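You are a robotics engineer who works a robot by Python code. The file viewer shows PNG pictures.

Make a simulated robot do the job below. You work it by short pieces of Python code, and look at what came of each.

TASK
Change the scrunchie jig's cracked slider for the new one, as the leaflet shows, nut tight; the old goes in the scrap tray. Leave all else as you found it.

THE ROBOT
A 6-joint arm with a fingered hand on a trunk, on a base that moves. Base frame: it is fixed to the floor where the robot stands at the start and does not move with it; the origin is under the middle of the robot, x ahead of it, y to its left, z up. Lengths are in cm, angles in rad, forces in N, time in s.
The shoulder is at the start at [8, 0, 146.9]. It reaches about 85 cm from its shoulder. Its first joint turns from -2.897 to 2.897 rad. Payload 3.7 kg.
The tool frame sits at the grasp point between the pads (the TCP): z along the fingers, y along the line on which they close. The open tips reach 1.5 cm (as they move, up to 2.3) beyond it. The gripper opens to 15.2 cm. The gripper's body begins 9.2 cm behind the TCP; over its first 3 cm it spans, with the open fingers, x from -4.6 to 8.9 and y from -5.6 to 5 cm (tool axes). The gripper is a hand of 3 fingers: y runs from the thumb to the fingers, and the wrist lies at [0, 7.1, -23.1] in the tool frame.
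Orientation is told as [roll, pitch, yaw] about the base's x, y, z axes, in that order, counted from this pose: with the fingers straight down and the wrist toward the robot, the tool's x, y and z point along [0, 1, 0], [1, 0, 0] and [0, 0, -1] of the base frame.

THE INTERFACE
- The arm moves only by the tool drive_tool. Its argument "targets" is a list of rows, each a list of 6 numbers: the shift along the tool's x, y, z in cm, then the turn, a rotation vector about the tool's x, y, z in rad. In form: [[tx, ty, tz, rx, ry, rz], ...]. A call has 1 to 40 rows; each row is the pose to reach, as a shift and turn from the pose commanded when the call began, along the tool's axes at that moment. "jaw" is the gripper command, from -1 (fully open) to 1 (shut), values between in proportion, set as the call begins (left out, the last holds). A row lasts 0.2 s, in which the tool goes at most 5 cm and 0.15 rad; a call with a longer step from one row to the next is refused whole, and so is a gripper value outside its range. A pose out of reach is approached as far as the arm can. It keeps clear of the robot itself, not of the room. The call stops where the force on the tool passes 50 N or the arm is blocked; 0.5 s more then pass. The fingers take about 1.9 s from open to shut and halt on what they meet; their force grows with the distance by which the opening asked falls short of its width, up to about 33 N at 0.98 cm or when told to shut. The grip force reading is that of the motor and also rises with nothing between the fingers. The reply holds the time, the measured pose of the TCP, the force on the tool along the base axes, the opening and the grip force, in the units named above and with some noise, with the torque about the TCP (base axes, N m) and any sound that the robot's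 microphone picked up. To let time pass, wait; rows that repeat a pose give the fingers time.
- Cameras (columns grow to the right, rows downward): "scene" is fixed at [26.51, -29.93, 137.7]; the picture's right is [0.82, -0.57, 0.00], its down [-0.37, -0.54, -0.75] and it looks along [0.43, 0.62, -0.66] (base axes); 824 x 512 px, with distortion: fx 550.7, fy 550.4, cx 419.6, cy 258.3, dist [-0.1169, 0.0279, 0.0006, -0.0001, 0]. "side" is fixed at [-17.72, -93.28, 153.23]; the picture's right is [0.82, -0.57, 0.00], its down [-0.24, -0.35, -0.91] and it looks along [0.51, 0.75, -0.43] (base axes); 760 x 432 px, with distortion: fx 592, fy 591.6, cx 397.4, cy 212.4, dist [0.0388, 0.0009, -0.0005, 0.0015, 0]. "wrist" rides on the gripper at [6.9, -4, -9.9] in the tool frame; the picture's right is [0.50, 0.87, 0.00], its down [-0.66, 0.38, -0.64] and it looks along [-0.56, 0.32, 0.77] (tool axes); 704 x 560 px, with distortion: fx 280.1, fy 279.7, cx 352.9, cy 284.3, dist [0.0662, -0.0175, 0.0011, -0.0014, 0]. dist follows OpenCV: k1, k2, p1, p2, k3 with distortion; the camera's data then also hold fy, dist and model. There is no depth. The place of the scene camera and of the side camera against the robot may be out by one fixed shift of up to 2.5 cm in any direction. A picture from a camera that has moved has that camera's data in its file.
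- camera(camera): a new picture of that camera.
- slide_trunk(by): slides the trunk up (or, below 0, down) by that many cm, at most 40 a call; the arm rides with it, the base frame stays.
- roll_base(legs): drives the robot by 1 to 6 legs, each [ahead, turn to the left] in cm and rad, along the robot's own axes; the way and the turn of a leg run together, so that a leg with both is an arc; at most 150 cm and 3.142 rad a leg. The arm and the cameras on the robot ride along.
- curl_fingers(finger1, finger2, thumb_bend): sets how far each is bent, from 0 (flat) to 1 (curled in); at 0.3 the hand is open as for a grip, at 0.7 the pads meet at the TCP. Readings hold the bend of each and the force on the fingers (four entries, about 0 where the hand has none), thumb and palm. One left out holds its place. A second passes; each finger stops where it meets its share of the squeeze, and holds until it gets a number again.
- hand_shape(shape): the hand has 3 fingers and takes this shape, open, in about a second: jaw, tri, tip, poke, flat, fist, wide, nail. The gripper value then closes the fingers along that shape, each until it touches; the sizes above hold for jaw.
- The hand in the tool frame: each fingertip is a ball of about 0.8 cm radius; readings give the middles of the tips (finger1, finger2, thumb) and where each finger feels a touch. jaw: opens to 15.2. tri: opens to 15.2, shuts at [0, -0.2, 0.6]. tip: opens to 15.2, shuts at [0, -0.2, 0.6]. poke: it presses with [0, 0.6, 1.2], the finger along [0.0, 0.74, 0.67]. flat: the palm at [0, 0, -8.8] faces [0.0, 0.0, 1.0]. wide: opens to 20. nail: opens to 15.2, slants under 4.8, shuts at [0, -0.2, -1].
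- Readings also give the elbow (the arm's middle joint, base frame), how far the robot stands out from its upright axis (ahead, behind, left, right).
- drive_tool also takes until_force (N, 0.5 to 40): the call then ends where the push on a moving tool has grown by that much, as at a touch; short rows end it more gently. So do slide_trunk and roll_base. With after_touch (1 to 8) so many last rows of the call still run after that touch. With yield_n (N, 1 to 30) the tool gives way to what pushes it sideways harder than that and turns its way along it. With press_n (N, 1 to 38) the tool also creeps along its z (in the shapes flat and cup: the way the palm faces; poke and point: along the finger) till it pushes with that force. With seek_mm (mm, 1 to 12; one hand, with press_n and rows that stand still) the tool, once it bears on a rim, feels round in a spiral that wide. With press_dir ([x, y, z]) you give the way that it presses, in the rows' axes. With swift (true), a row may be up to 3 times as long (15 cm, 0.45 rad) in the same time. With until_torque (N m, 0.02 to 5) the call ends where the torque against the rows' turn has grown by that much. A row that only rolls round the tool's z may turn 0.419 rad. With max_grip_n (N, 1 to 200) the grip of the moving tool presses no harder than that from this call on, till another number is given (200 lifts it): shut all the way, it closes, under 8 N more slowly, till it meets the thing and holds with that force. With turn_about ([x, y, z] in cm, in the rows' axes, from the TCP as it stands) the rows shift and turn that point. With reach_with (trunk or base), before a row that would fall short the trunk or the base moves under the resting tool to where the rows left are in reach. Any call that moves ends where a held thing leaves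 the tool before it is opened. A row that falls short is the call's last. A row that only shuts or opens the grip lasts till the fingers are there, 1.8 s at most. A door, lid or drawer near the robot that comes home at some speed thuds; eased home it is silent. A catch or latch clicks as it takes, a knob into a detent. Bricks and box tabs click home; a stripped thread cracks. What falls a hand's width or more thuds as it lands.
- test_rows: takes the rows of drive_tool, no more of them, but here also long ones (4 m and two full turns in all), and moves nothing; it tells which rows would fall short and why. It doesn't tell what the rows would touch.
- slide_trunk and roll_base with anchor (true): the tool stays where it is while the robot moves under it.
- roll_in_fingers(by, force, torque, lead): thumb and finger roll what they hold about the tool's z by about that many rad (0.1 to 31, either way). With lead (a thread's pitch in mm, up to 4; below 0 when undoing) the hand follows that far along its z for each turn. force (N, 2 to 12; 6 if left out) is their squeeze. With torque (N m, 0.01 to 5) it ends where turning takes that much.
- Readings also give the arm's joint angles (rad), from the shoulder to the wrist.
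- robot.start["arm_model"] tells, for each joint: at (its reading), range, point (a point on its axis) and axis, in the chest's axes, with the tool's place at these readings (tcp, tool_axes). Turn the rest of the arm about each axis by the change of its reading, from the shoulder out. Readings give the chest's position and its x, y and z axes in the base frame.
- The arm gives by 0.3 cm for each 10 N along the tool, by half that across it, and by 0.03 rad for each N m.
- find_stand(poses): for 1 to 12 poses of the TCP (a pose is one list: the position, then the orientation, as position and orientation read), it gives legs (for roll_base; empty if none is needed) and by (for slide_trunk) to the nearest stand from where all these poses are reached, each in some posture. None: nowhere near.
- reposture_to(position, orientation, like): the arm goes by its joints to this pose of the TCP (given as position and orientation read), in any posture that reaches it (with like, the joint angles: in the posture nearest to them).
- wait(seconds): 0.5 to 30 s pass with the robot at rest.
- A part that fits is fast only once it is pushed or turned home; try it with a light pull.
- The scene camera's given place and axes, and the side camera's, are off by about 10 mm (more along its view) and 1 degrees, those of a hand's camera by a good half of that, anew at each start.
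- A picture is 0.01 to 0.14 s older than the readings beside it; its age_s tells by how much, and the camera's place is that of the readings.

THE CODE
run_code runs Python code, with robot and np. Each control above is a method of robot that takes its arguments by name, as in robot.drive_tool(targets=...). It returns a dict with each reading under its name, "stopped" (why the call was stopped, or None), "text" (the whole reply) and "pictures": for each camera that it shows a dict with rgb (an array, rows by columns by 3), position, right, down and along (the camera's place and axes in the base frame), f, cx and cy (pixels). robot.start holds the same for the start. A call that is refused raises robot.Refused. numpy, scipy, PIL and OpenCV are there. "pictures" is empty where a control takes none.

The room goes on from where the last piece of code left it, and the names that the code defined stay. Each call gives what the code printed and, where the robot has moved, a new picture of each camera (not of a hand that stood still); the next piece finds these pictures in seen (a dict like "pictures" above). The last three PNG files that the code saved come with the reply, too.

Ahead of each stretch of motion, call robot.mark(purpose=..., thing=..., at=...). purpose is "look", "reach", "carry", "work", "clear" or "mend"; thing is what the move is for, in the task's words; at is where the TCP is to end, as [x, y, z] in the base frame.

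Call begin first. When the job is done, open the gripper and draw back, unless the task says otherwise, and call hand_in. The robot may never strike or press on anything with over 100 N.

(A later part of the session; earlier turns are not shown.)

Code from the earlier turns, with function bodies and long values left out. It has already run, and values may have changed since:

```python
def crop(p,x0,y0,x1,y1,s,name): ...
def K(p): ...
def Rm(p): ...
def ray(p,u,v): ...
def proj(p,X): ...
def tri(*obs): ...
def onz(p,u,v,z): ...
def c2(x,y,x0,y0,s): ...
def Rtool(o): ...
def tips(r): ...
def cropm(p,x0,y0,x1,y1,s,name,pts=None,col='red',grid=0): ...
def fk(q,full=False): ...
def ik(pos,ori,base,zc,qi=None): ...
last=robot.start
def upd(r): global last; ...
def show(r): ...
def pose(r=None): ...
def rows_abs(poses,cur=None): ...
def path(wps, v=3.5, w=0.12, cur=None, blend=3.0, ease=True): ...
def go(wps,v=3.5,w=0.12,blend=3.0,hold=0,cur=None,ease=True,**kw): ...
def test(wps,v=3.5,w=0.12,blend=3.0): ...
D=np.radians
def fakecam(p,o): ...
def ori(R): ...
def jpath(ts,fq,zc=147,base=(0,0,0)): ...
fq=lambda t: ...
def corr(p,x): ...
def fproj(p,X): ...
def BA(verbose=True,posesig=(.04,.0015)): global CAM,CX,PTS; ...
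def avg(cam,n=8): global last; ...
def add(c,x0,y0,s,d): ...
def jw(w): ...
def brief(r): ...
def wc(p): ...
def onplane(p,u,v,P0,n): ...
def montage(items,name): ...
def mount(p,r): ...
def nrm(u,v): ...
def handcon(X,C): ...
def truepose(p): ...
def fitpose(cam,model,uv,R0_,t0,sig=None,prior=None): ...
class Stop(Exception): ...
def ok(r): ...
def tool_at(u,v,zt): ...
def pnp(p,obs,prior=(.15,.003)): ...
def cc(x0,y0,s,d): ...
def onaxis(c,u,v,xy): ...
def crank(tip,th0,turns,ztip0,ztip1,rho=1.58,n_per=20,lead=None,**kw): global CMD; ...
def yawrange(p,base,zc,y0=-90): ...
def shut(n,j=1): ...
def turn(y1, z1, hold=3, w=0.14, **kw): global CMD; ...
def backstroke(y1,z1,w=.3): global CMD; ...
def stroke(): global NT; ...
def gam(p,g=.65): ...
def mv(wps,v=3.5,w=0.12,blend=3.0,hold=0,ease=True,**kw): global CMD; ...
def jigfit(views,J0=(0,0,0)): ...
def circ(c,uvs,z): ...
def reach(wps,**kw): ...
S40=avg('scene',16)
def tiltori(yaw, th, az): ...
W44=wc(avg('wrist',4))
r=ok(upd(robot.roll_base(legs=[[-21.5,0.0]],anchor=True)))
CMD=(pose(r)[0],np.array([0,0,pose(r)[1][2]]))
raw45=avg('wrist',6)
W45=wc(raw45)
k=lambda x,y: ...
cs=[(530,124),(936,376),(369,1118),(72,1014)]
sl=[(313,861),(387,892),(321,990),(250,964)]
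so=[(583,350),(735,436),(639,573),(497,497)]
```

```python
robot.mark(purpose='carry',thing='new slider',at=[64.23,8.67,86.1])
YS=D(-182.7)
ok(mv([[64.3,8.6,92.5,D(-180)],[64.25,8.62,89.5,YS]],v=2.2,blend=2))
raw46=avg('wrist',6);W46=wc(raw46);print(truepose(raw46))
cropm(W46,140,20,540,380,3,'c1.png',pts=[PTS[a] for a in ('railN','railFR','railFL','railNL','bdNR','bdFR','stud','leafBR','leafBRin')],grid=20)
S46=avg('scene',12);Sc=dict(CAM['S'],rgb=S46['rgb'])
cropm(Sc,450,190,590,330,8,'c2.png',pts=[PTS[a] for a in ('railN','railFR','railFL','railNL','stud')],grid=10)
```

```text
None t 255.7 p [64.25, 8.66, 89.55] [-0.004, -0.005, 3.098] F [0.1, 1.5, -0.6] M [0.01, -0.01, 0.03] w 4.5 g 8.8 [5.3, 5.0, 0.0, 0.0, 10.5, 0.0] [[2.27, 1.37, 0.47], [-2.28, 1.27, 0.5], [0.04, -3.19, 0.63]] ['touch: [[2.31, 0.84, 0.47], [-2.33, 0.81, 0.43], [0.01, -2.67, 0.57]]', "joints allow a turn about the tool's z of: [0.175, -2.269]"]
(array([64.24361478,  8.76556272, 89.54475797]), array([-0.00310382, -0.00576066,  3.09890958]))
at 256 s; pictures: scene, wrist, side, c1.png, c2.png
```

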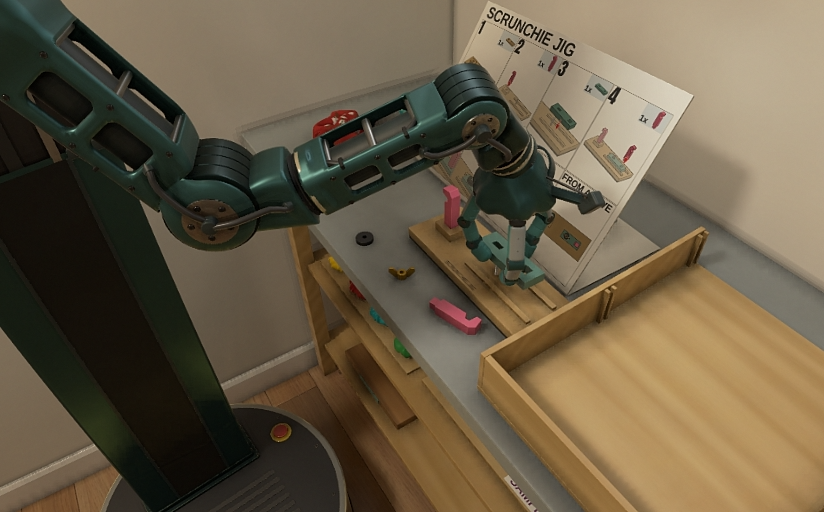

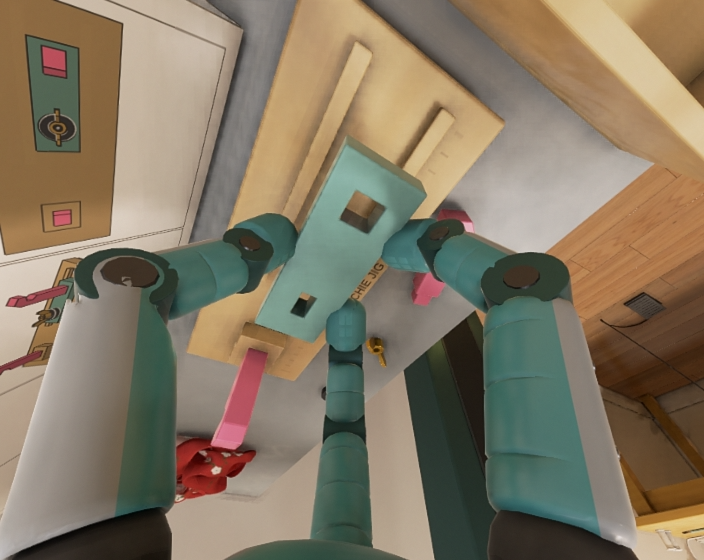

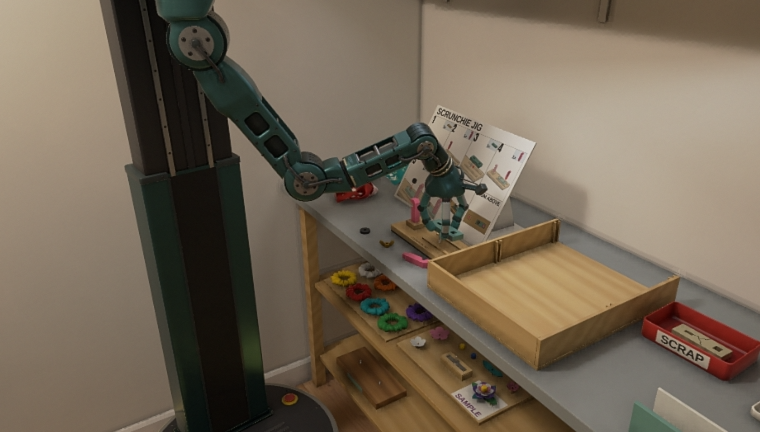

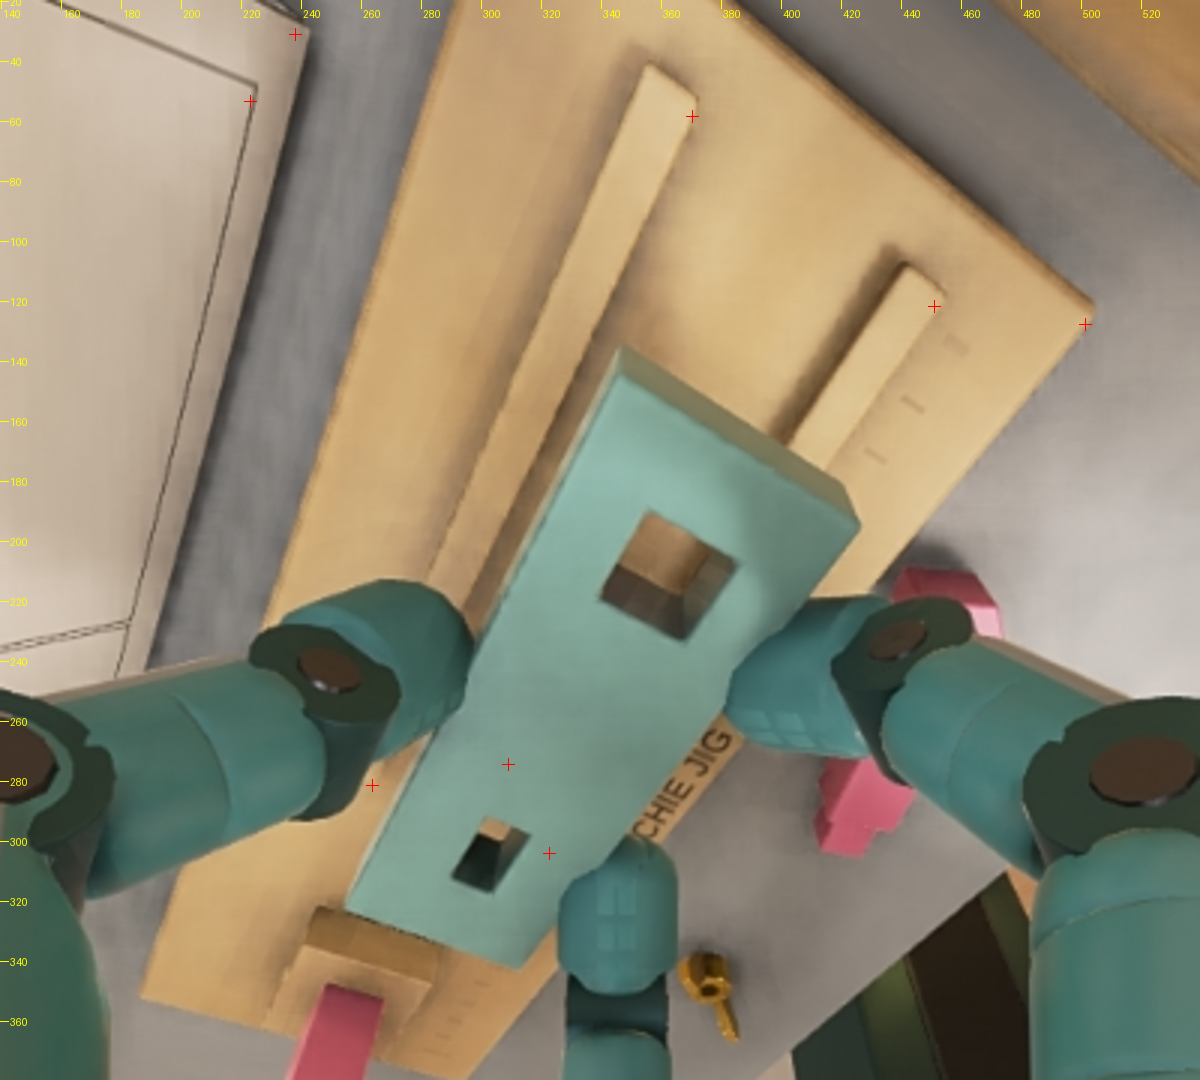

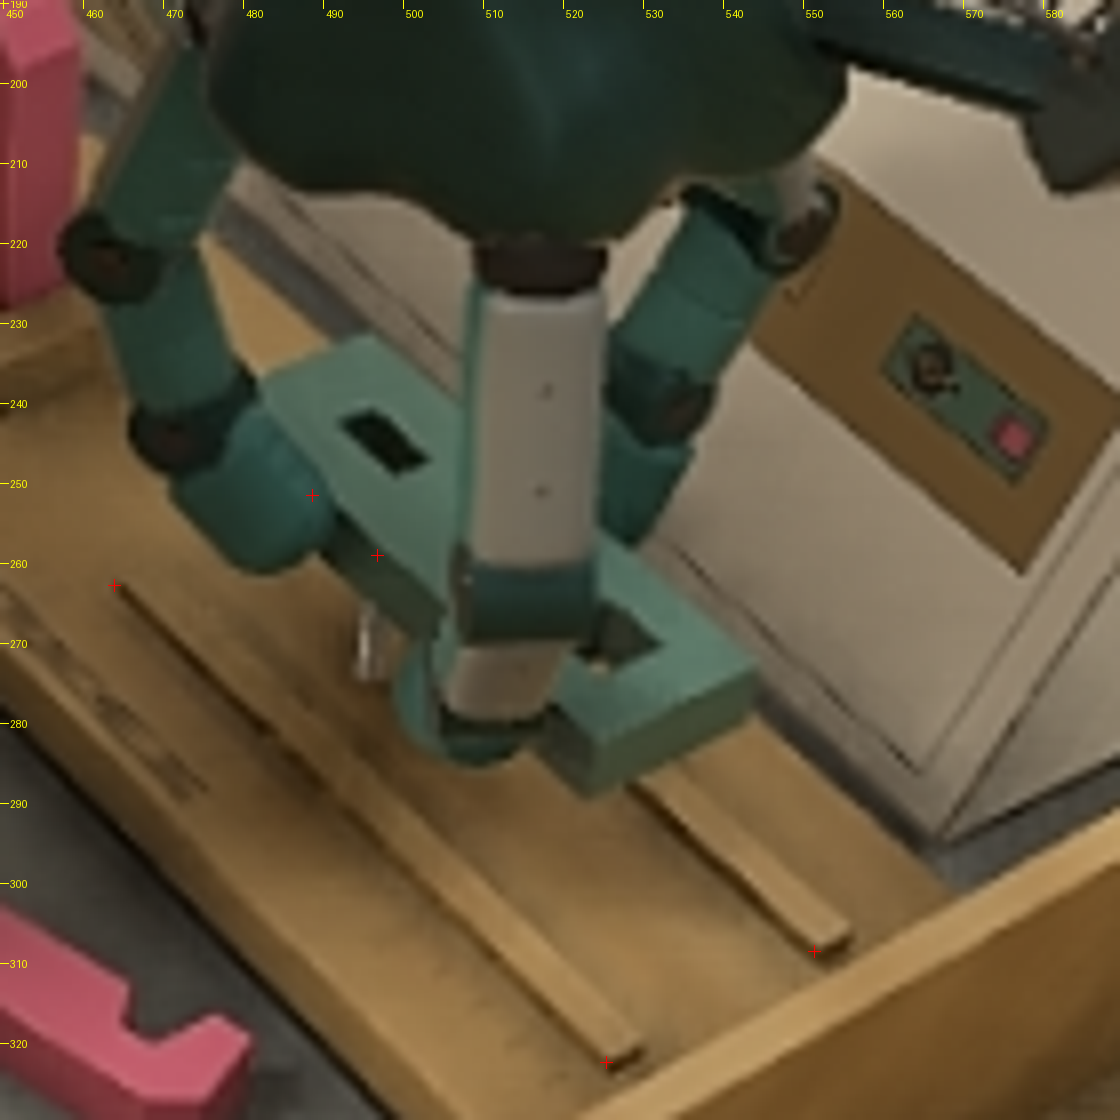

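```python
k1=lambda x,y:c2(x,y,140,20,3)
obs={'railFR':k1(698,100),'railN':k1(946,293),'bdNR':k1(1095,313),'leafBRin':k1(258,86),'leafBR':k1(310,30),'bdFL':k1(468,1078)}
Wp=pnp(raw46,obs,prior=(.25,.004))
print((fproj(Wp,np.array([PTS[a] for a in obs]))-np.array(list(obs.values()))).round(1))
k2=lambda x,y:c2(x,y,450,190,8)
pairs={'A':(k(530,124),k2(760,668)),'B':(k(936,376),k2(590,740)),'D':(k(72,1014),k2(368,335)),'Bb':(k(898,300),k2(588,800)),'s1':(k(313,861),k2(430,458)),'s2':(k(387,892),k2(400,474)),'s3':(k(321,990),k2(343,422)),'s4':(k(250,964),k2(372,408))}
T={}
for a,(u,v) in pairs.items():
    T[a],e=tri((Wp,*u),(Sc,*v));print(a,T[a],e)
print('slot',np.mean([T['s%d'%i] for i in (1,2,3,4)],0),'stud',PTS['stud'])
zt=np.mean([T[a][2] for a in T if a!='Bb']);print(zt)
C=np.array([onz(Wp,*k(*a),zt) for a in cs]);d=(C[0]+C[1]-C[2]-C[3])/2;print(C,np.degrees(np.arctan2(d[1],d[0])))
# rails
for a in [(650,62),(698,100),(430,575),(478,590),(905,263),(946,293),(785,447),(826,470)]: print(a,onz(Wp,*k1(*a),84.5))
```

```text
pnp shift [-0.06  0.2   0.15] res 2.4
[[ 1.1  0.8]
 [-1.   0.4]
 [-0.4 -0.1]
 [ 1.1  1. ]
 [-1.5 -2.4]
 [ 1.3  0.4]]
A [66.74  3.93 89.07] [0.08, 0.08]
B [63.33  4.08 89.23] [0.01, 0.01]
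D [67.06 13.82 89.17] [0.08, 0.08]
Bb [63.42  4.03 87.92] [0.02, 0.02]
s1 [65.66 10.58 89.29] [0.04, 0.04]
s2 [64.92 10.5  89.4 ] [0.07, 0.07]
s3 [64.98 12.03 89.44] [0.06, 0.06]
s4 [65.71 12.13 89.31] [0.06, 0.06]
slot [65.3175 11.31   89.36  ] stud [65.28814139 11.17425366 86.84045957]
89.27285714285715
[[66.72  3.96 89.27]
 [63.35  4.08 89.27]
 [63.68 14.02 89.27]
 [67.08 13.82 89.27]] -91.99586342896647
(650, 62) [67.52  1.62 84.5 ]
(698, 100) [66.78  1.64 84.5 ]
(430, 575) [67.81  9.76 84.5 ]
(478, 590) [66.92  9.63 84.5 ]
(905, 263) [63.16  1.79 84.5 ]
(946, 293) [62.37  1.81 84.5 ]
(785, 447) [63.25  4.75 84.5 ]
(826, 470) [62.41  4.74 84.5 ]
at 256 s; pictures: none, as the robot has not moved
```

```python
x,y=CMD[0][0]-0.02,CMD[0][1]-0.16
r=mv([[x,y,89.0,YS],[x,y,87.2,YS]],v=0.45,blend=.3,until_force=2.0);brief(r)
raw47=avg('wrist',4);W47=wc(raw47);cropm(W47,240,120,440,360,5,'c1.png',grid=10)
```

```text
None t 257.6 p [64.33, 8.55, 87.3] [-0.002, -0.005, 3.098] F [-0.5, 0.1, -0.7] M [0.02, 0.03, 0.03] w 4.5 g 9.0 [5.4, 5.4, 0.0, 0.0, 10.5, 0.0] [[2.27, 1.37, 0.47], [-2.28, 1.27, 0.5], [0.04, -3.19, 0.63]] ['touch: [[2.33, 0.81, 0.43], [-2.38, 0.81, 0.58], [0.03, -2.6, 0.58]]', "joints allow a turn about the tool's z of: [0.175, -1.92]"]
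at 258 s; pictures: scene, wrist, side, c1.png
```

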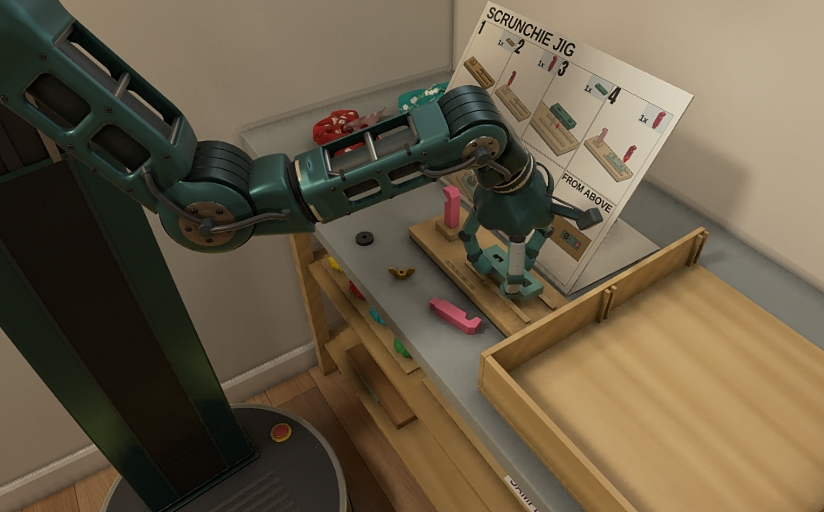

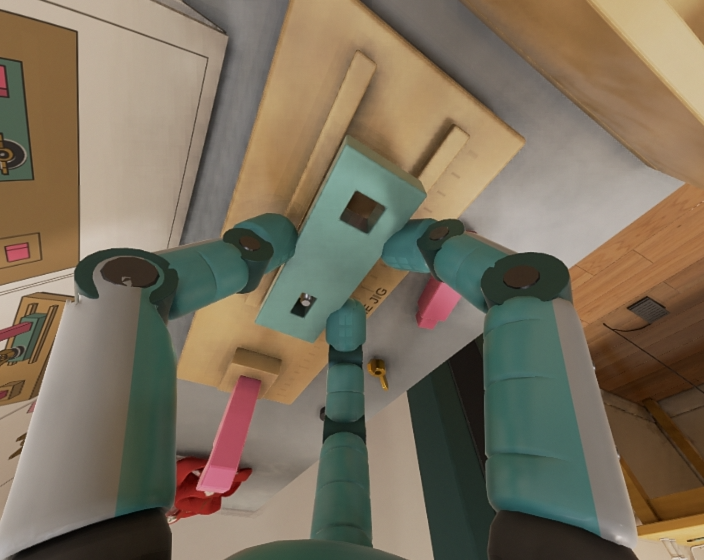

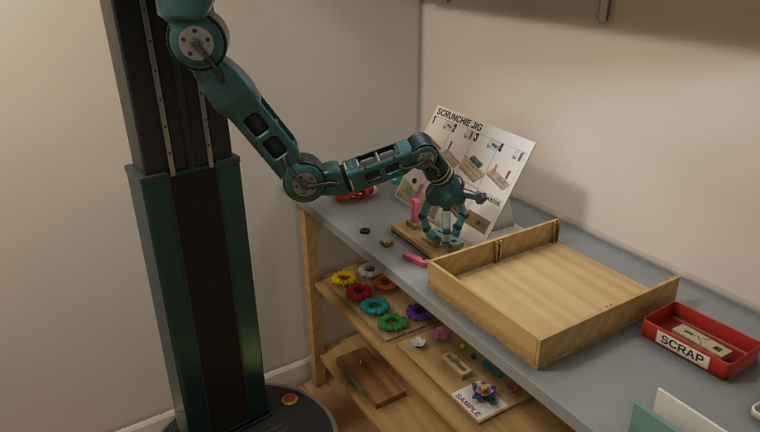

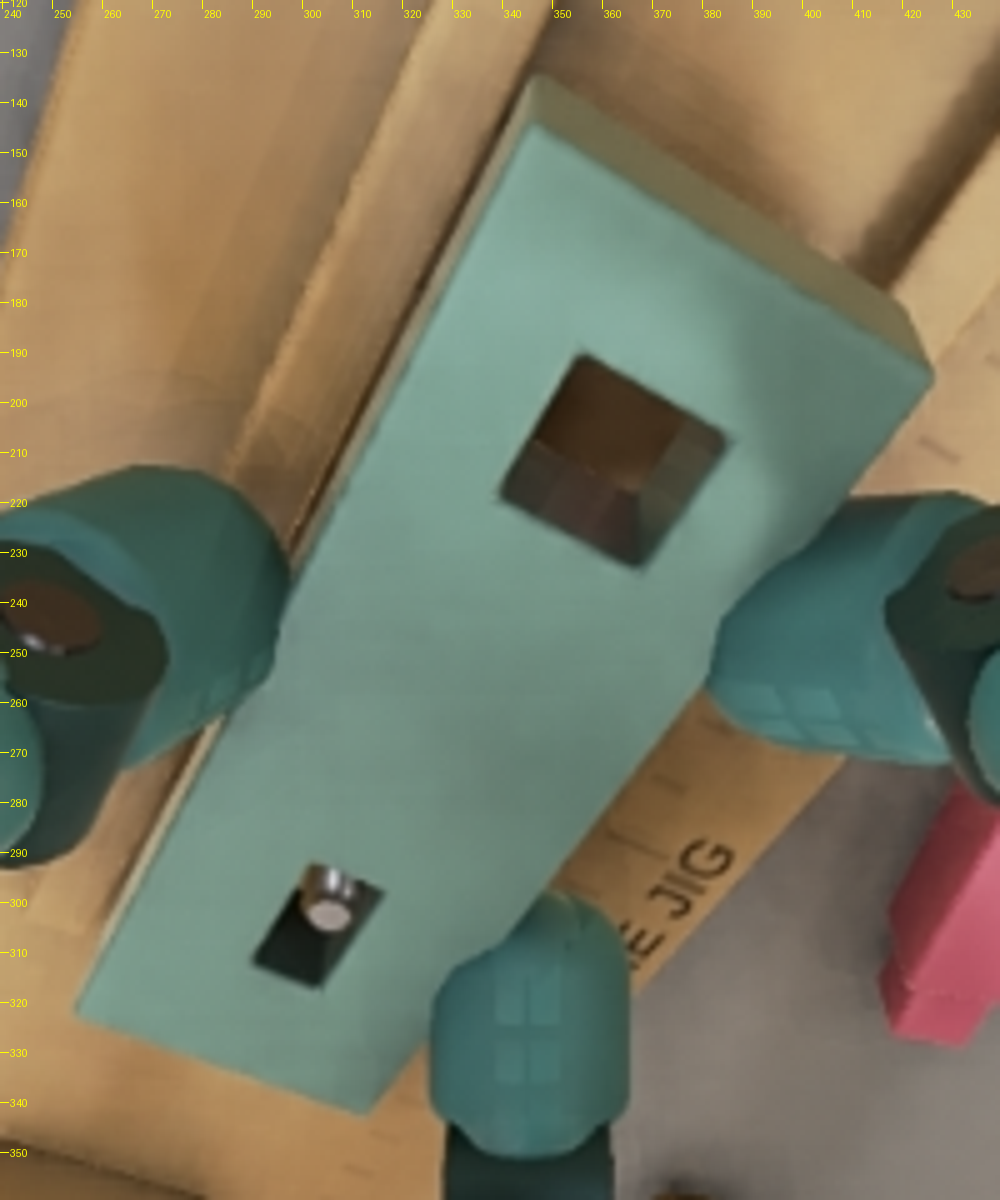

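```python
st=tool_at(*k(327,912),87.28-86.84);print(st)
dy=np.clip(-(st[0]+2.53),-.15,.15);print(dy)
r=mv([[x,y+dy,86.6,YS],[x,y+dy,85.7,YS]],v=0.25,blend=.2,until_force=2.5);brief(r)
raw48=avg('wrist',4);W48=wc(raw48);cropm(W48,240,100,460,360,4.5,'c1.png',grid=10)
S48=avg('scene',12);Sc=dict(CAM['S'],rgb=S48['rgb'])
cropm(Sc,450,210,590,330,8,'c2.png',pts=[PTS[a] for a in ('sl_NR','sl_FR','sl_FL','stud')],grid=10)
```

```text
[-2.36172661 -0.92524526  0.44      ]
-0.15
stopped in row 7: the force on the tool changed by as much as was asked; the commanded pose now lies on the row's line, as far along as the tool got t 259.5 p [64.13, 8.45, 86.29] [-0.002, -0.003, 3.098] F [0.5, 0.1, 1.5] M [0.02, -0.04, 0.04] w 4.49 g 9.0 [5.4, 5.1, 0.1, 0.0, 11.3, 0.0] [[2.27, 1.37, 0.47], [-2.28, 1.27, 0.5], [0.04, -3.19, 0.63]] ['touch: [[2.31, 0.81, 0.54], [-2.32, 0.79, 0.64], [-0.04, -2.73, 0.8]]', "joints allow a turn about the tool's z of: [0.175, -1.745]", "stopped in row 7: the force on the tool changed by as much as was asked; the commanded pose now lies on the row's line, as far along as the tool got"]
at 259 s; pictures: scene, wrist, side, c1.png, c2.png
```

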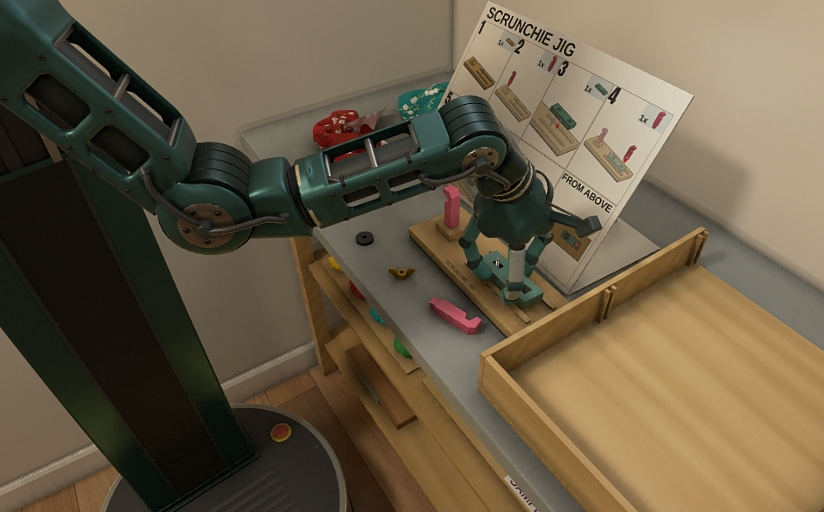

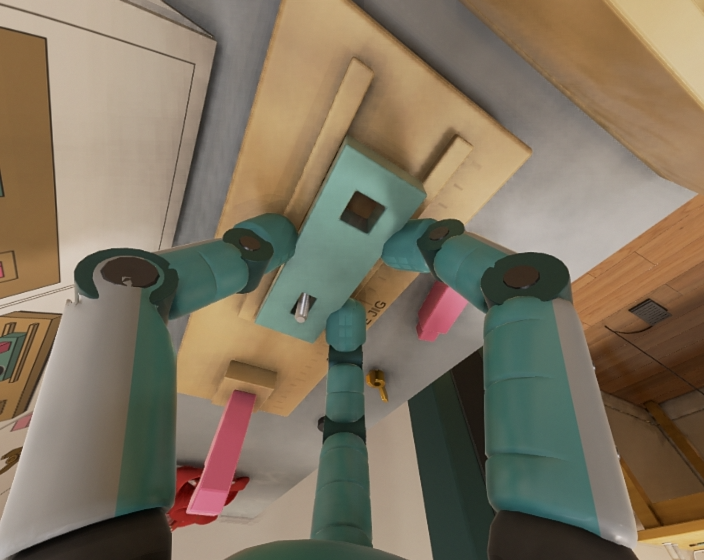

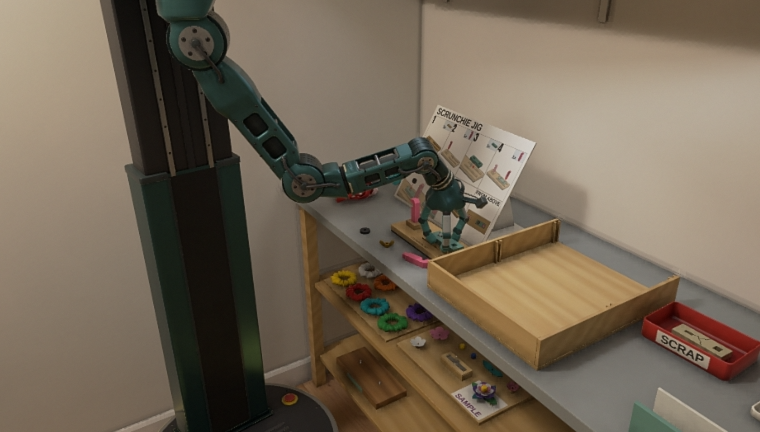

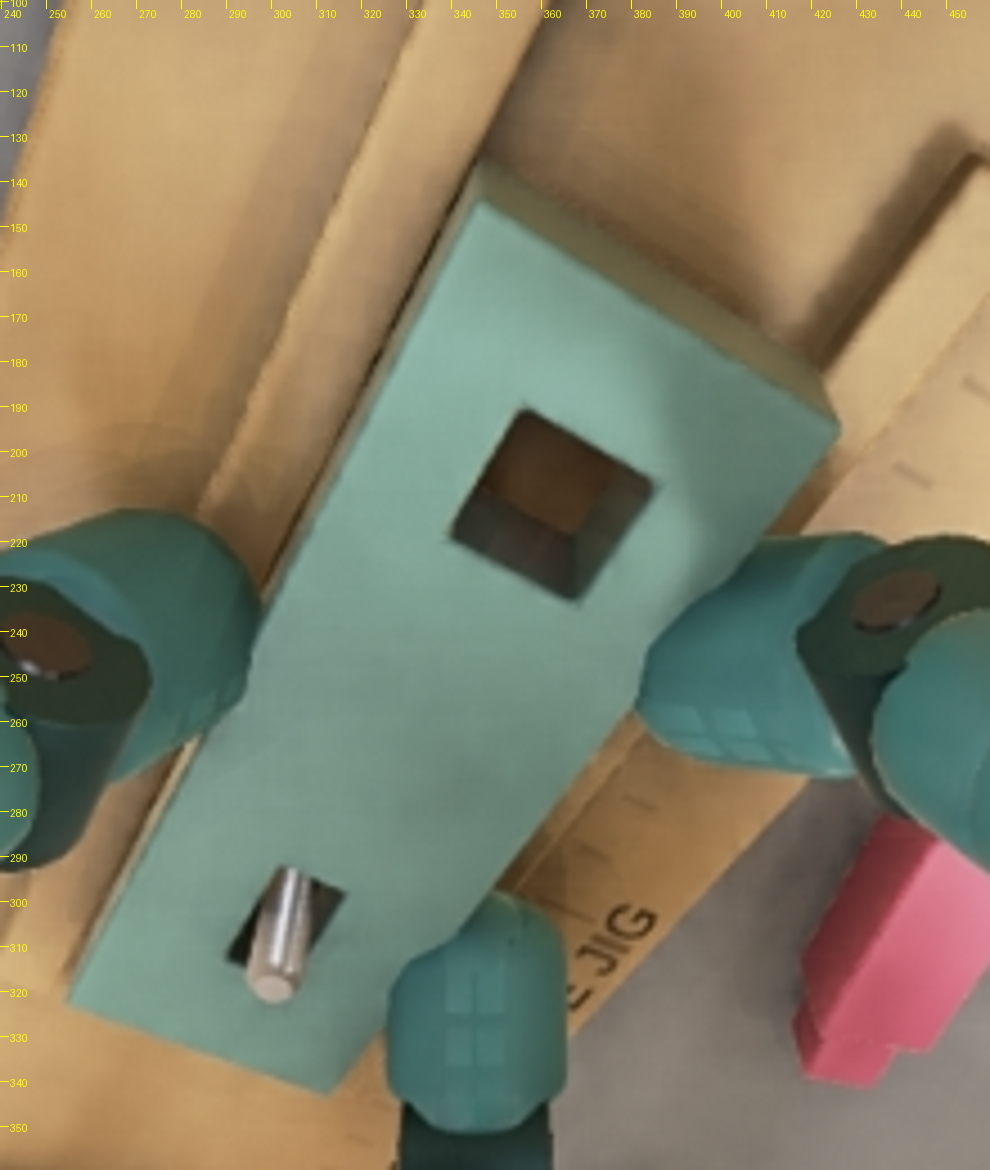

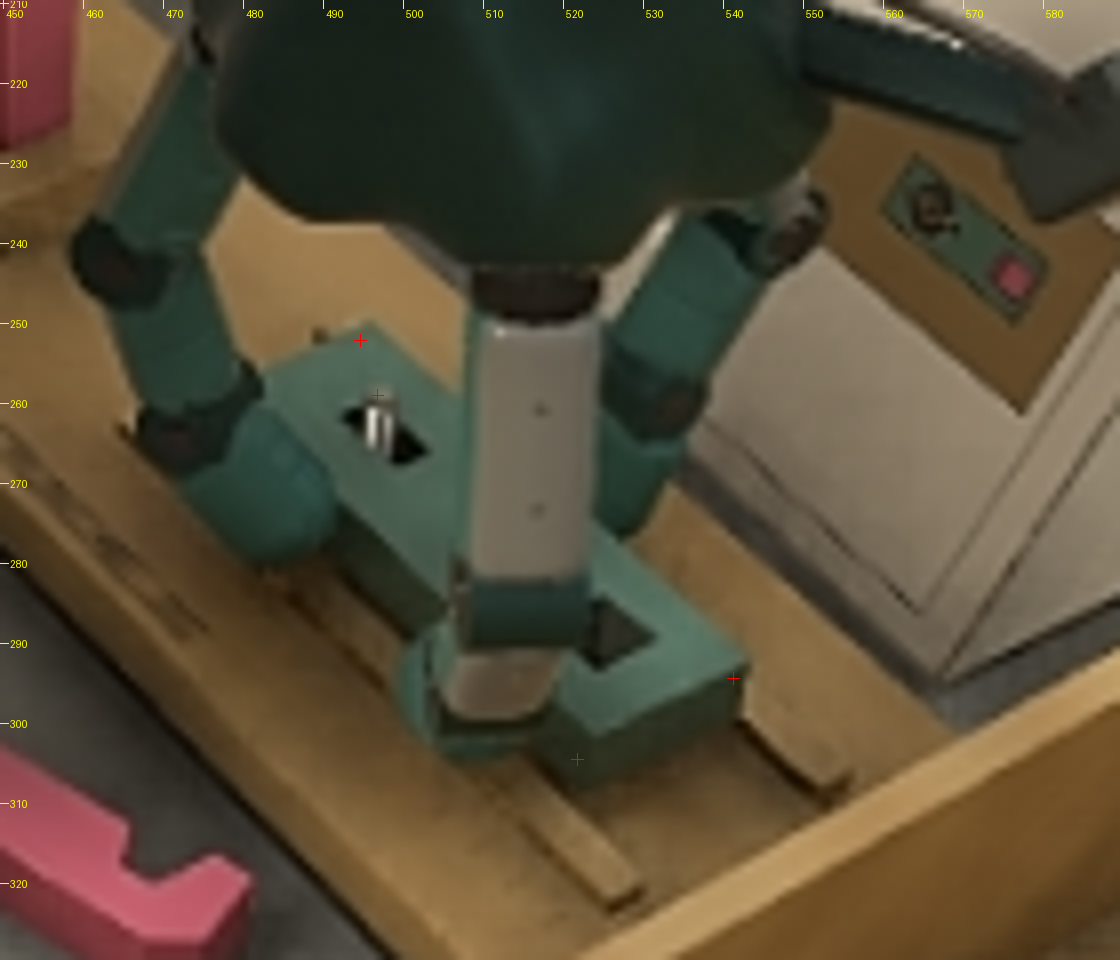

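```python
robot.mark(purpose='clear',thing='new slider',at=[64.2,8.45,89.5])
CMD=(np.array([x,y+dy,86.25]),np.array([0,0,YS]))
r=ok(upd(robot.drive_tool(targets=[[0,0,-0.03,0,0,0]],jaw=jw(6.0))))
r=ok(mv([[x,y+dy,89.3,YS]],v=1.2))
raw49=avg('wrist',6);W49=wc(raw49);cropm(W49,220,60,480,340,4,'c1.png',grid=10)
S49=avg('scene',12);Sc=dict(CAM['S'],rgb=S49['rgb'])
cropm(Sc,420,210,590,350,7,'c2.png',pts=[PTS[a] for a in ('sl_NR','sl_FR','sl_FL','sl_NL','stud')],grid=10)
```

```text
None t 260.6 p [64.12, 8.45, 86.29] [-0.002, -0.005, 3.098] F [0.5, -0.1, 0.0] M [0.01, -0.06, -0.01] w 5.99 g 0.0 [0.0, 0.0, 0.0, 0.1, 0.0, 0.1] [[3.25, 1.88, 0.59], [-3.18, 1.86, 0.63], [-0.03, -3.88, 0.6]] ["joints allow a turn about the tool's z of: [0.175, -1.92]"]
None t 261.7 p [64.16, 8.34, 89.39] [-0.002, -0.003, 3.1] F [-0.4, 0.7, -0.1] M [-0.02, 0.0, 0.01] w 5.98 g 0.1 [0.0, 0.0, 0.1, 0.0, 0.1, 0.0] [[3.25, 1.88, 0.59], [-3.22, 1.92, 0.56], [-0.03, -3.88, 0.6]] ["joints allow a turn about the tool's z of: [0.175, -2.094]"]
at 262 s; pictures: scene, wrist, side, c1.png, c2.png
```

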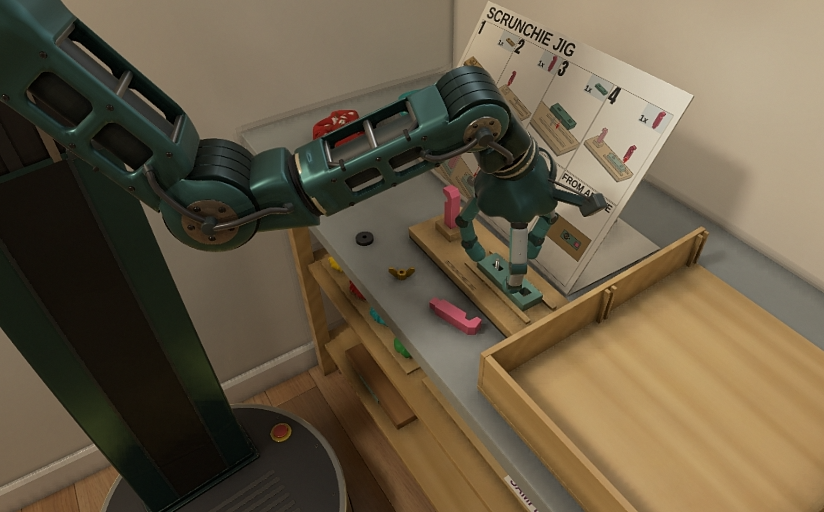

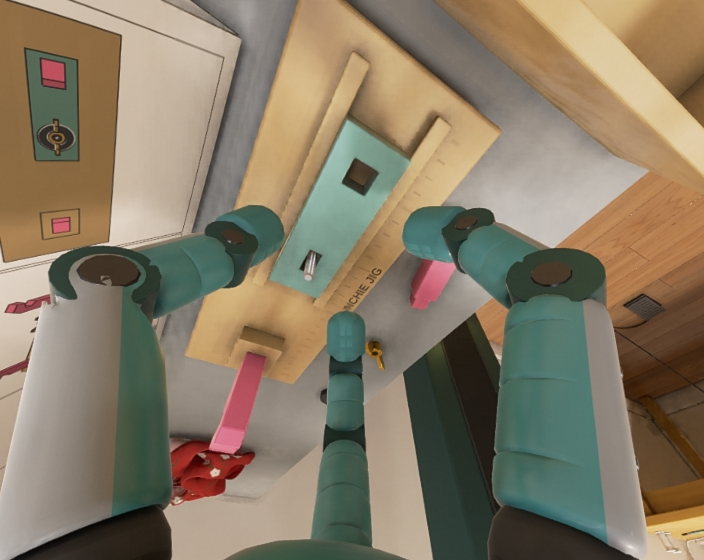

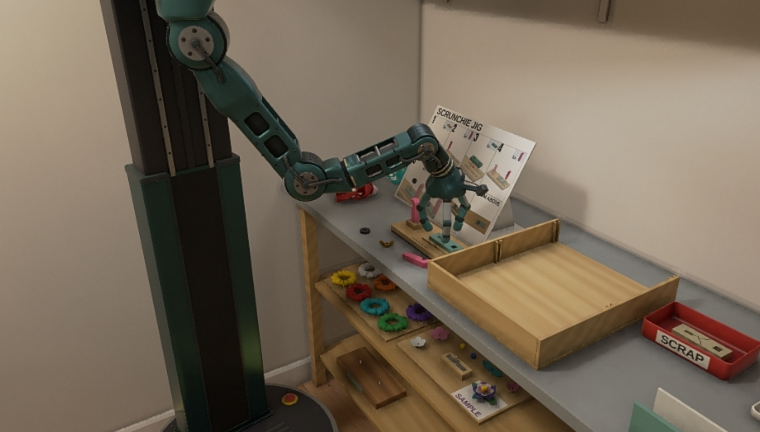

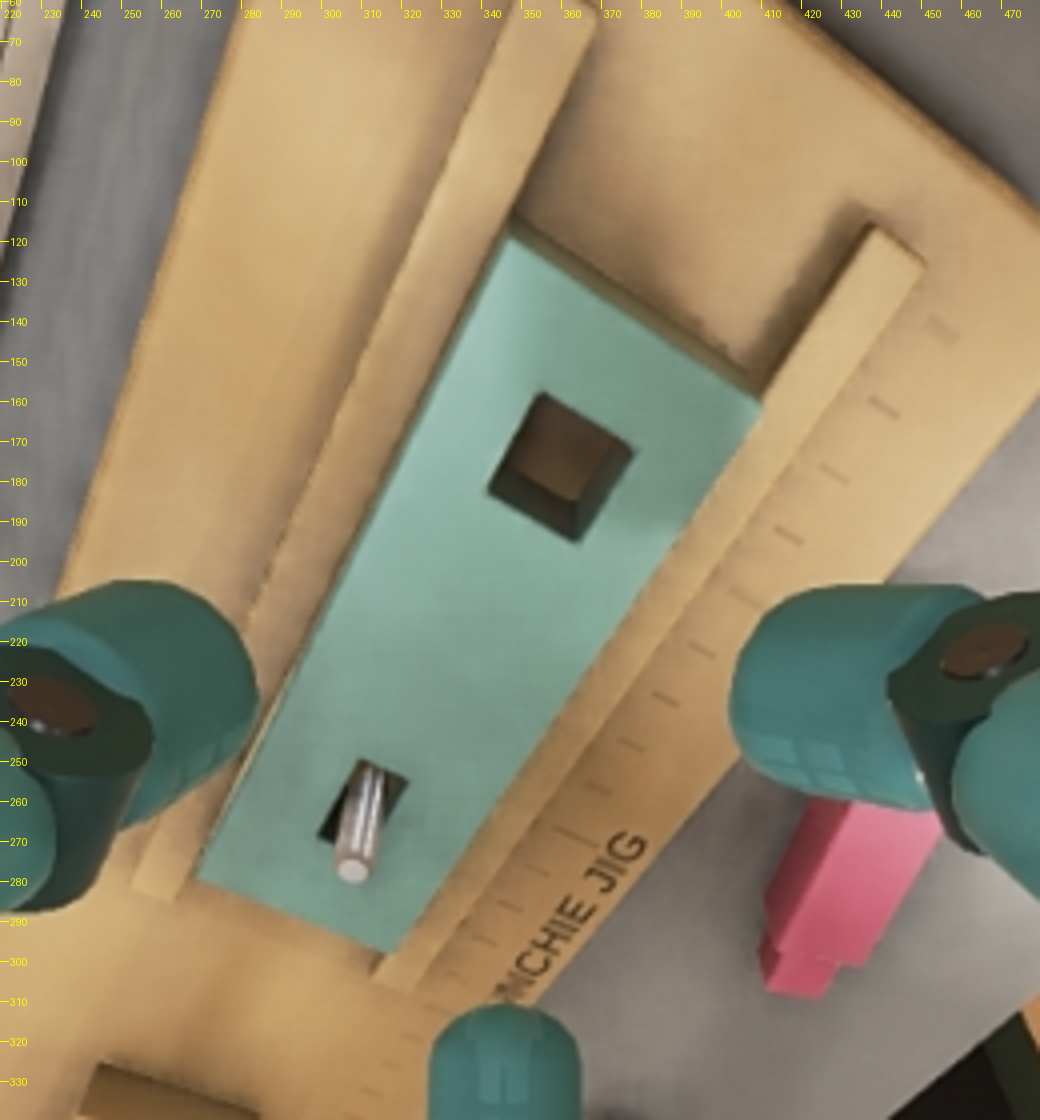

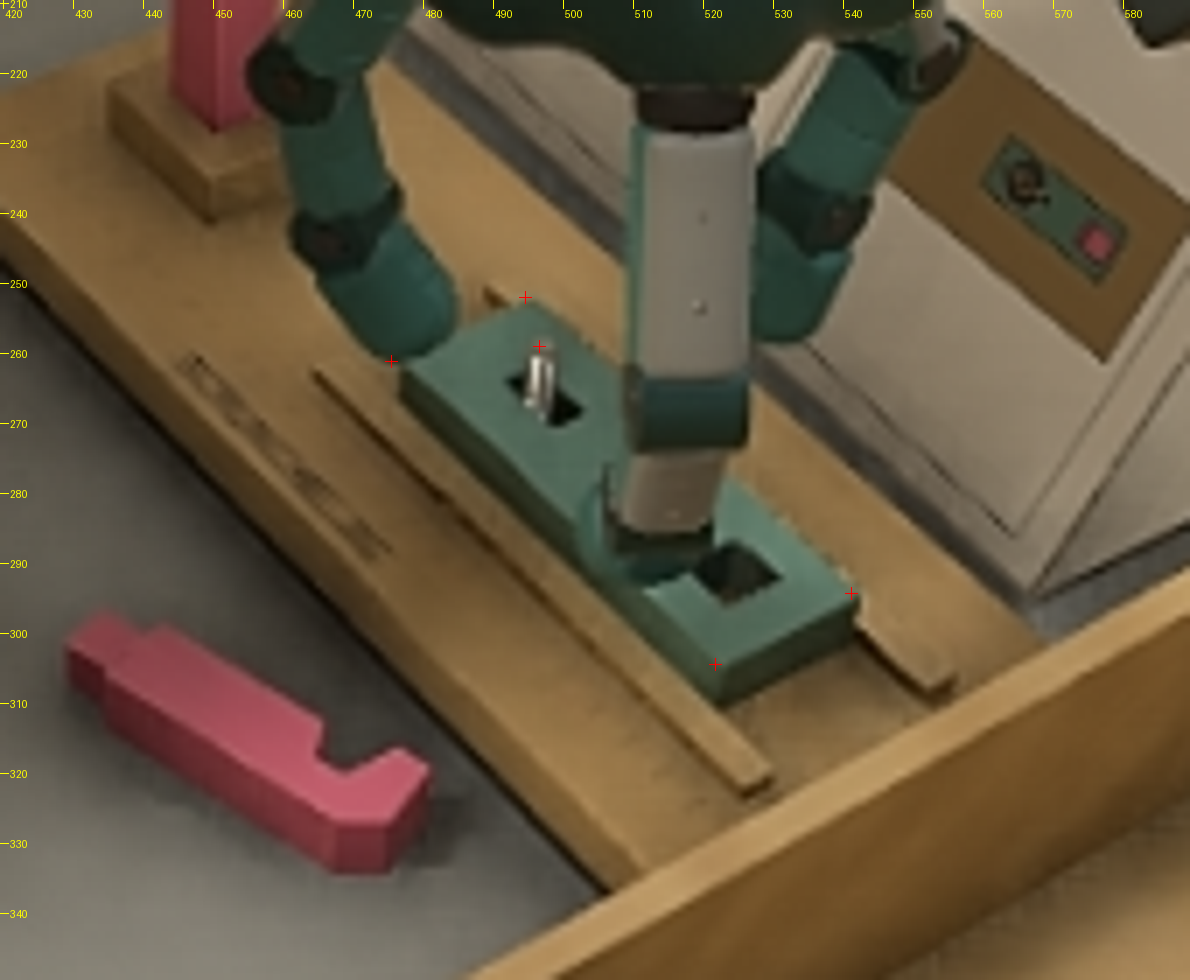

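```python
Sc=dict(CAM['S'],rgb=S40['rgb'])
cropm(Sc,420,288,490,342,16,'c1.png',pts=[PTS[a] for a in PTS if a.startswith('lp_')],grid=5)
k1=lambda x,y:c2(x,y,220,60,4)
obs={'railN':k1(929,265),'railNL':k1(413,995),'railFL':k1(172,905),'stud':k1(353,870),'bdNR':(500.5,131),'bdFL':(294,383)}
Wp49=pnp(raw49,obs,prior=(.25,.004))
print((fproj(Wp49,np.array([PTS[a] for a in obs]))-np.array(list(obs.values()))).round(1))
so=np.array([onz(Wp49,*k1(*a),85.5) for a in [(543,390),(637,452),(579,544),(486,492)]]);print(so,so.mean(0))
SOCK=so.mean(0)
print([onz(Wp49,*k1(*a),85.5) for a in [(508,233),(765,403),(392,955),(195,876)]])
cropm(Wp49,395,235,475,320,12,'c2.png',pts=[PTS[a] for a in PTS if a.startswith('lp_')],grid=5)
print(last['bend'],last['chest position'])
```

```text
pnp shift [ 0.12  0.24 -0.03] res 1.2
[[-0.9 -0.3]
 [-1.  -1.2]
 [ 0.  -1. ]
 [ 0.3  1.1]
 [ 0.8  0.5]
 [ 0.9  0.8]]
[[65.75  4.73 85.5 ]
 [64.46  4.81 85.5 ]
 [64.52  6.08 85.5 ]
 [65.82  6.05 85.5 ]] [65.1375  5.4175 85.5   ]
[array([66.78,  3.57, 85.5 ]), array([63.45,  3.69, 85.5 ]), array([63.82, 13.56, 85.5 ]), array([67.14, 13.4 , 85.5 ])]
[0.55, 0.55, 0.54] [16.48, 33.98, 135.44]
at 262 s; pictures: c1.png, c2.png
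```

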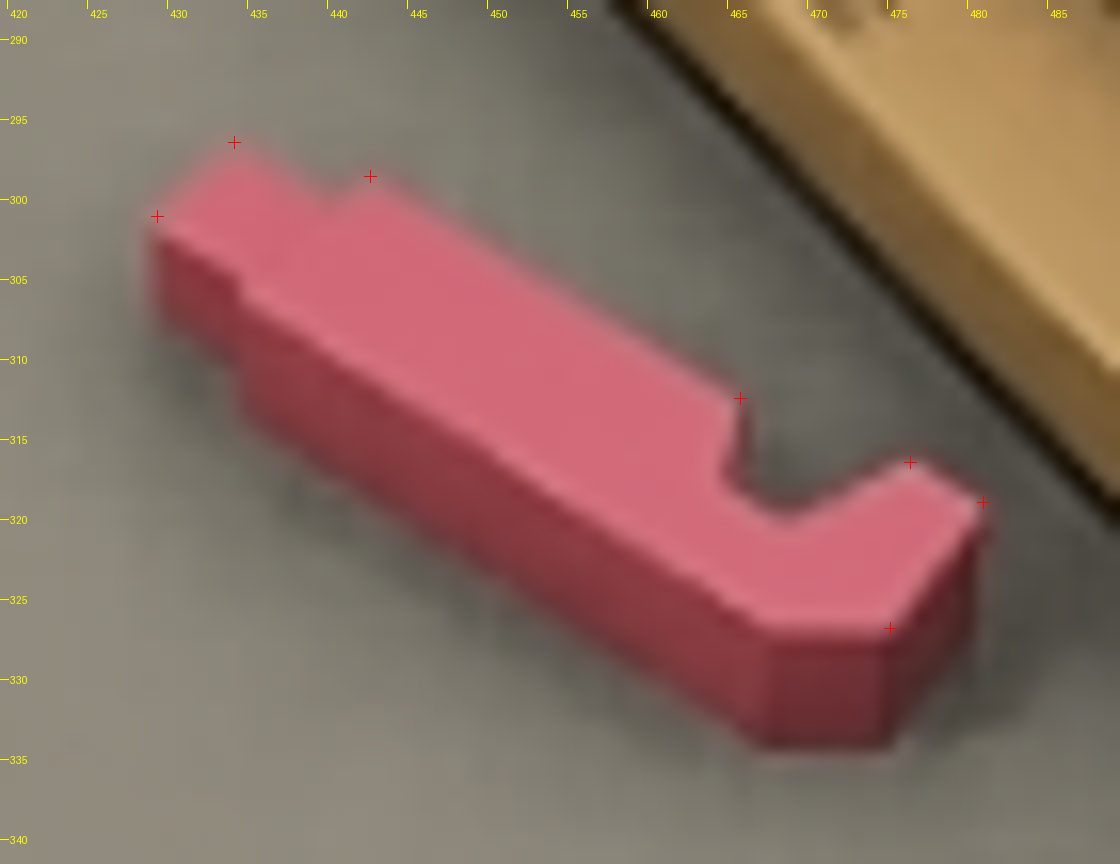

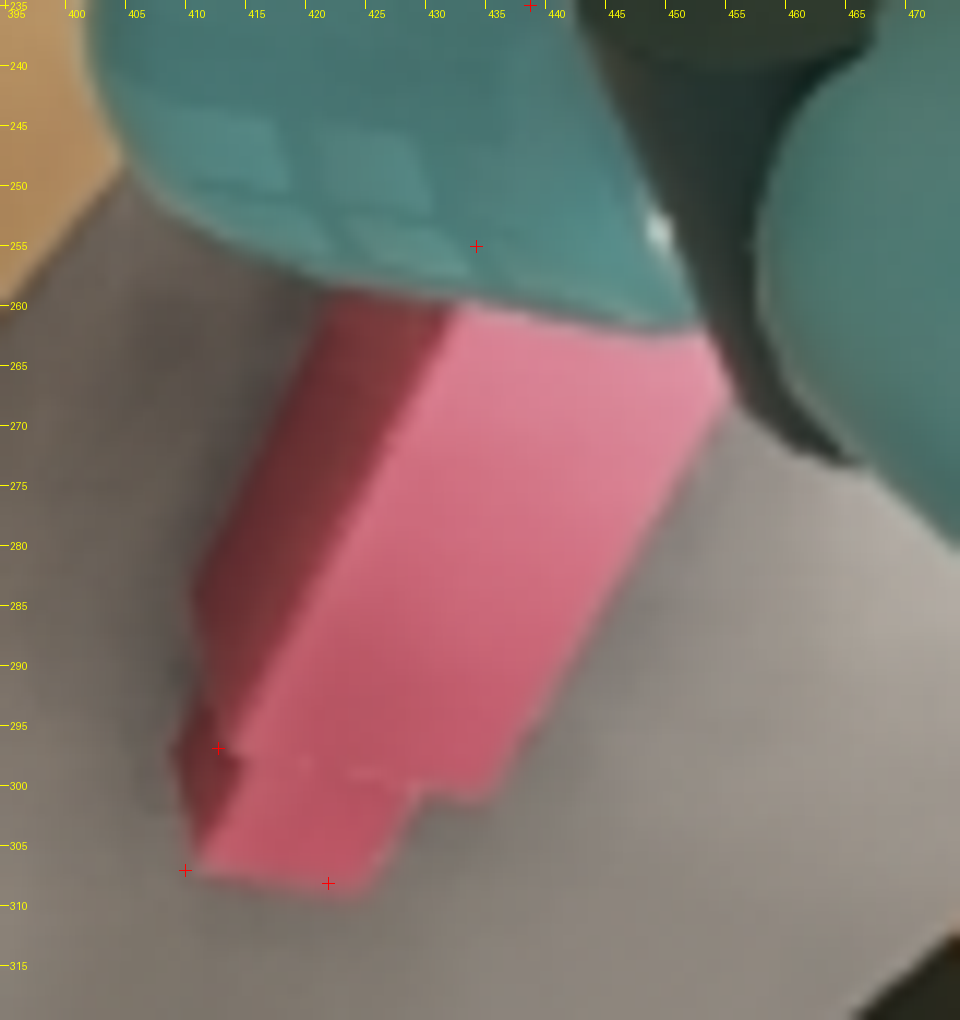

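```python
ks=lambda x,y:c2(x,y,420,288,16);kw=lambda x,y:c2(x,y,395,235,12)
for n,a,b in [('tenB',(153,225),(358,900)),('tenF',(238,145),(197,872)),('shF',(372,180),(222,752)),('shB',(240,298),(490,803))]:
    print(n,tri((Sc,*ks(*a)),(Wp49,*kw(*b))))
O={'shF':(372,180),'n0':(742,398),'n1':(722,478),'n2':(785,522),'hk1':(912,460),'hk2':(985,505),'top':(888,632),'ch':(760,628),'shB':(240,298)}
P={n:onz(Sc,*ks(*a),83.5) for n,a in O.items()}
P['tenB']=onz(Sc,*ks(153,225),83.33);P['tenF']=onz(Sc,*ks(238,145),83.33)
for n,a in {'chb':(760,750),'topb':(888,752),'shBb':(240,412)}.items(): P[n]=onz(Sc,*ks(*a),82.0)
a_=(P['n0']-P['shF']+P['ch']-P['shB']);a_/=np.linalg.norm(a_);h_=np.array([-a_[1],a_[0],0]);print(np.degrees(np.arctan2(a_[1],a_[0])))
E=(P['tenB']+P['tenF'])/2
for n in P: print(n,P[n],round((P[n]-E)@a_,2),round((P[n]-E)@h_,2))
print(E)
b=(16.5,34.0,-1.479)
for zc in (135.4,138,140,142):
    print(zc,[y for y,q in yawrange([56.2,11.6,83.7],b,zc,-130)],[y for y,q in yawrange([56.2,11.6,87],b,zc,-130)])
    q,e=ik([56,14,83.6],[0,0,D(-140)],b,zc);o=[]
    for th in range(10,76,5):
        oo=tiltori(D(-140),D(th),D(-140));p=np.array([54.9,12.9,82.9])-Rtool(oo)@[0,.85,.6]
        q,e=ik(p,oo,b,zc,q)
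        if th%15==0 or th==65:o.append((th,e,q.tolist()))
    print('  piv',o)
```

```text
tenB (array([55.2 , 12.76, 83.29]), [0.04, 0.04])
tenF (array([56.3 , 13.05, 83.32]), [0.01, 0.01])
shF (array([56.9 , 11.97, 83.47]), [0.02, 0.02])
shB (array([55.19, 11.49, 83.52]), [0.05, 0.05])
-75.62165184142081
shF [56.87 11.92 83.5 ] 1.18 0.87
n0 [57.89  8.18 83.5 ] 5.06 0.93
n1 [57.22  7.58 83.5 ] 5.47 0.13
n2 [57.34  6.91 83.5 ] 6.15 0.08
hk1 [58.59  6.85 83.5 ] 6.52 1.28
hk2 [58.77  6.13 83.5 ] 7.26 1.28
top [57.29  5.52 83.5 ] 7.49 -0.31
ch [56.49  6.13 83.5 ] 6.7 -0.93
shB [55.19 11.44 83.5 ] 1.23 -0.87
tenB [55.17 12.67 83.33] 0.04 -0.59
tenF [56.29 13.03 83.33] -0.04 0.59
chb [56.55  6.11 82.  ] 6.73 -0.88
topb [57.38  5.5  82.  ] 7.53 -0.23
shBb [55.25 11.53 82.  ] 1.16 -0.79
[55.73 12.85 83.33]
135.4 [-192, -94] [-190, -104]
  piv [(15, 0.0, [-0.84, 0.16, 0.0, 1.61, 0.92, -1.5, 1.87]), (30, 0.0, [-0.7, 0.14, 0.0, 1.5, 1.22, -1.51, 1.66]), (45, 0.0, [-0.59, 0.16, 0.0, 1.28, 1.48, -1.58, 1.43]), (60, 0.0, [-0.51, 0.25, 0.0, 0.89, 1.69, -1.73, 1.17]), (65, 0.0, [-0.5, 0.32, 0.0, 0.68, 1.74, -1.8, 1.04]), (75, 1.3, [-0.49, 0.48, 0.0, 0.24, 1.77, -1.92, 0.77])]
138 [-192, -82] [-192, -96]
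  piv [(15, 0.0, [-0.84, 0.16, 0.0, 1.52, 0.93, -1.44, 1.8]), (30, 0.0, [-0.7, 0.14, 0.0, 1.39, 1.22, -1.47, 1.57]), (45, 0.0, [-0.59, 0.19, 0.0, 1.13, 1.48, -1.57, 1.32]), (60, 0.0, [-0.51, 0.35, 0.0, 0.62, 1.66, -1.75, 0.98]), (65, 0.4, [-0.5, 0.49, 0.0, 0.24, 1.67, -1.82, 0.75]), (75, 2.69, [-0.49, 0.46, 0.0, 0.24, 1.75, -1.88, 0.73])]
140 [-192, -70] [-192, -88]
  piv [(15, 0.0, [-0.84, 0.16, 0.0, 1.44, 0.94, -1.39, 1.73]), (30, 0.0, [-0.7, 0.16, 0.0, 1.29, 1.23, -1.44, 1.49]), (45, 0.0, [-0.59, 0.22, 0.0, 1.0, 1.48, -1.56, 1.22]), (60, 0.35, [-0.51, 0.49, 0.0, 0.24, 1.62, -1.75, 0.74]), (65, 1.47, [-0.5, 0.48, 0.0, 0.24, 1.66, -1.78, 0.72]), (75, 3.78, [-0.49, 0.44, 0.0, 0.24, 1.74, -1.84, 0.71])]
142 [-192, 20] [-192, -80]
  piv [(15, 0.0, [-0.84, 0.17, 0.0, 1.35, 0.96, -1.35, 1.67]), (30, 0.0, [-0.7, 0.18, 0.0, 1.19, 1.24, -1.42, 1.41]), (45, 0.0, [-0.59, 0.27, 0.0, 0.84, 1.48, -1.55, 1.11]), (60, 1.42, [-0.52, 0.48, 0.0, 0.24, 1.61, -1.71, 0.71]), (65, 2.55, [-0.51, 0.46, 0.0, 0.24, 1.65, -1.74, 0.7]), (75, 4.88, [-0.49, 0.43, 0.0, 0.24, 1.72, -1.8, 0.68])]
at 262 s; pictures: none, as the robot has not moved
```

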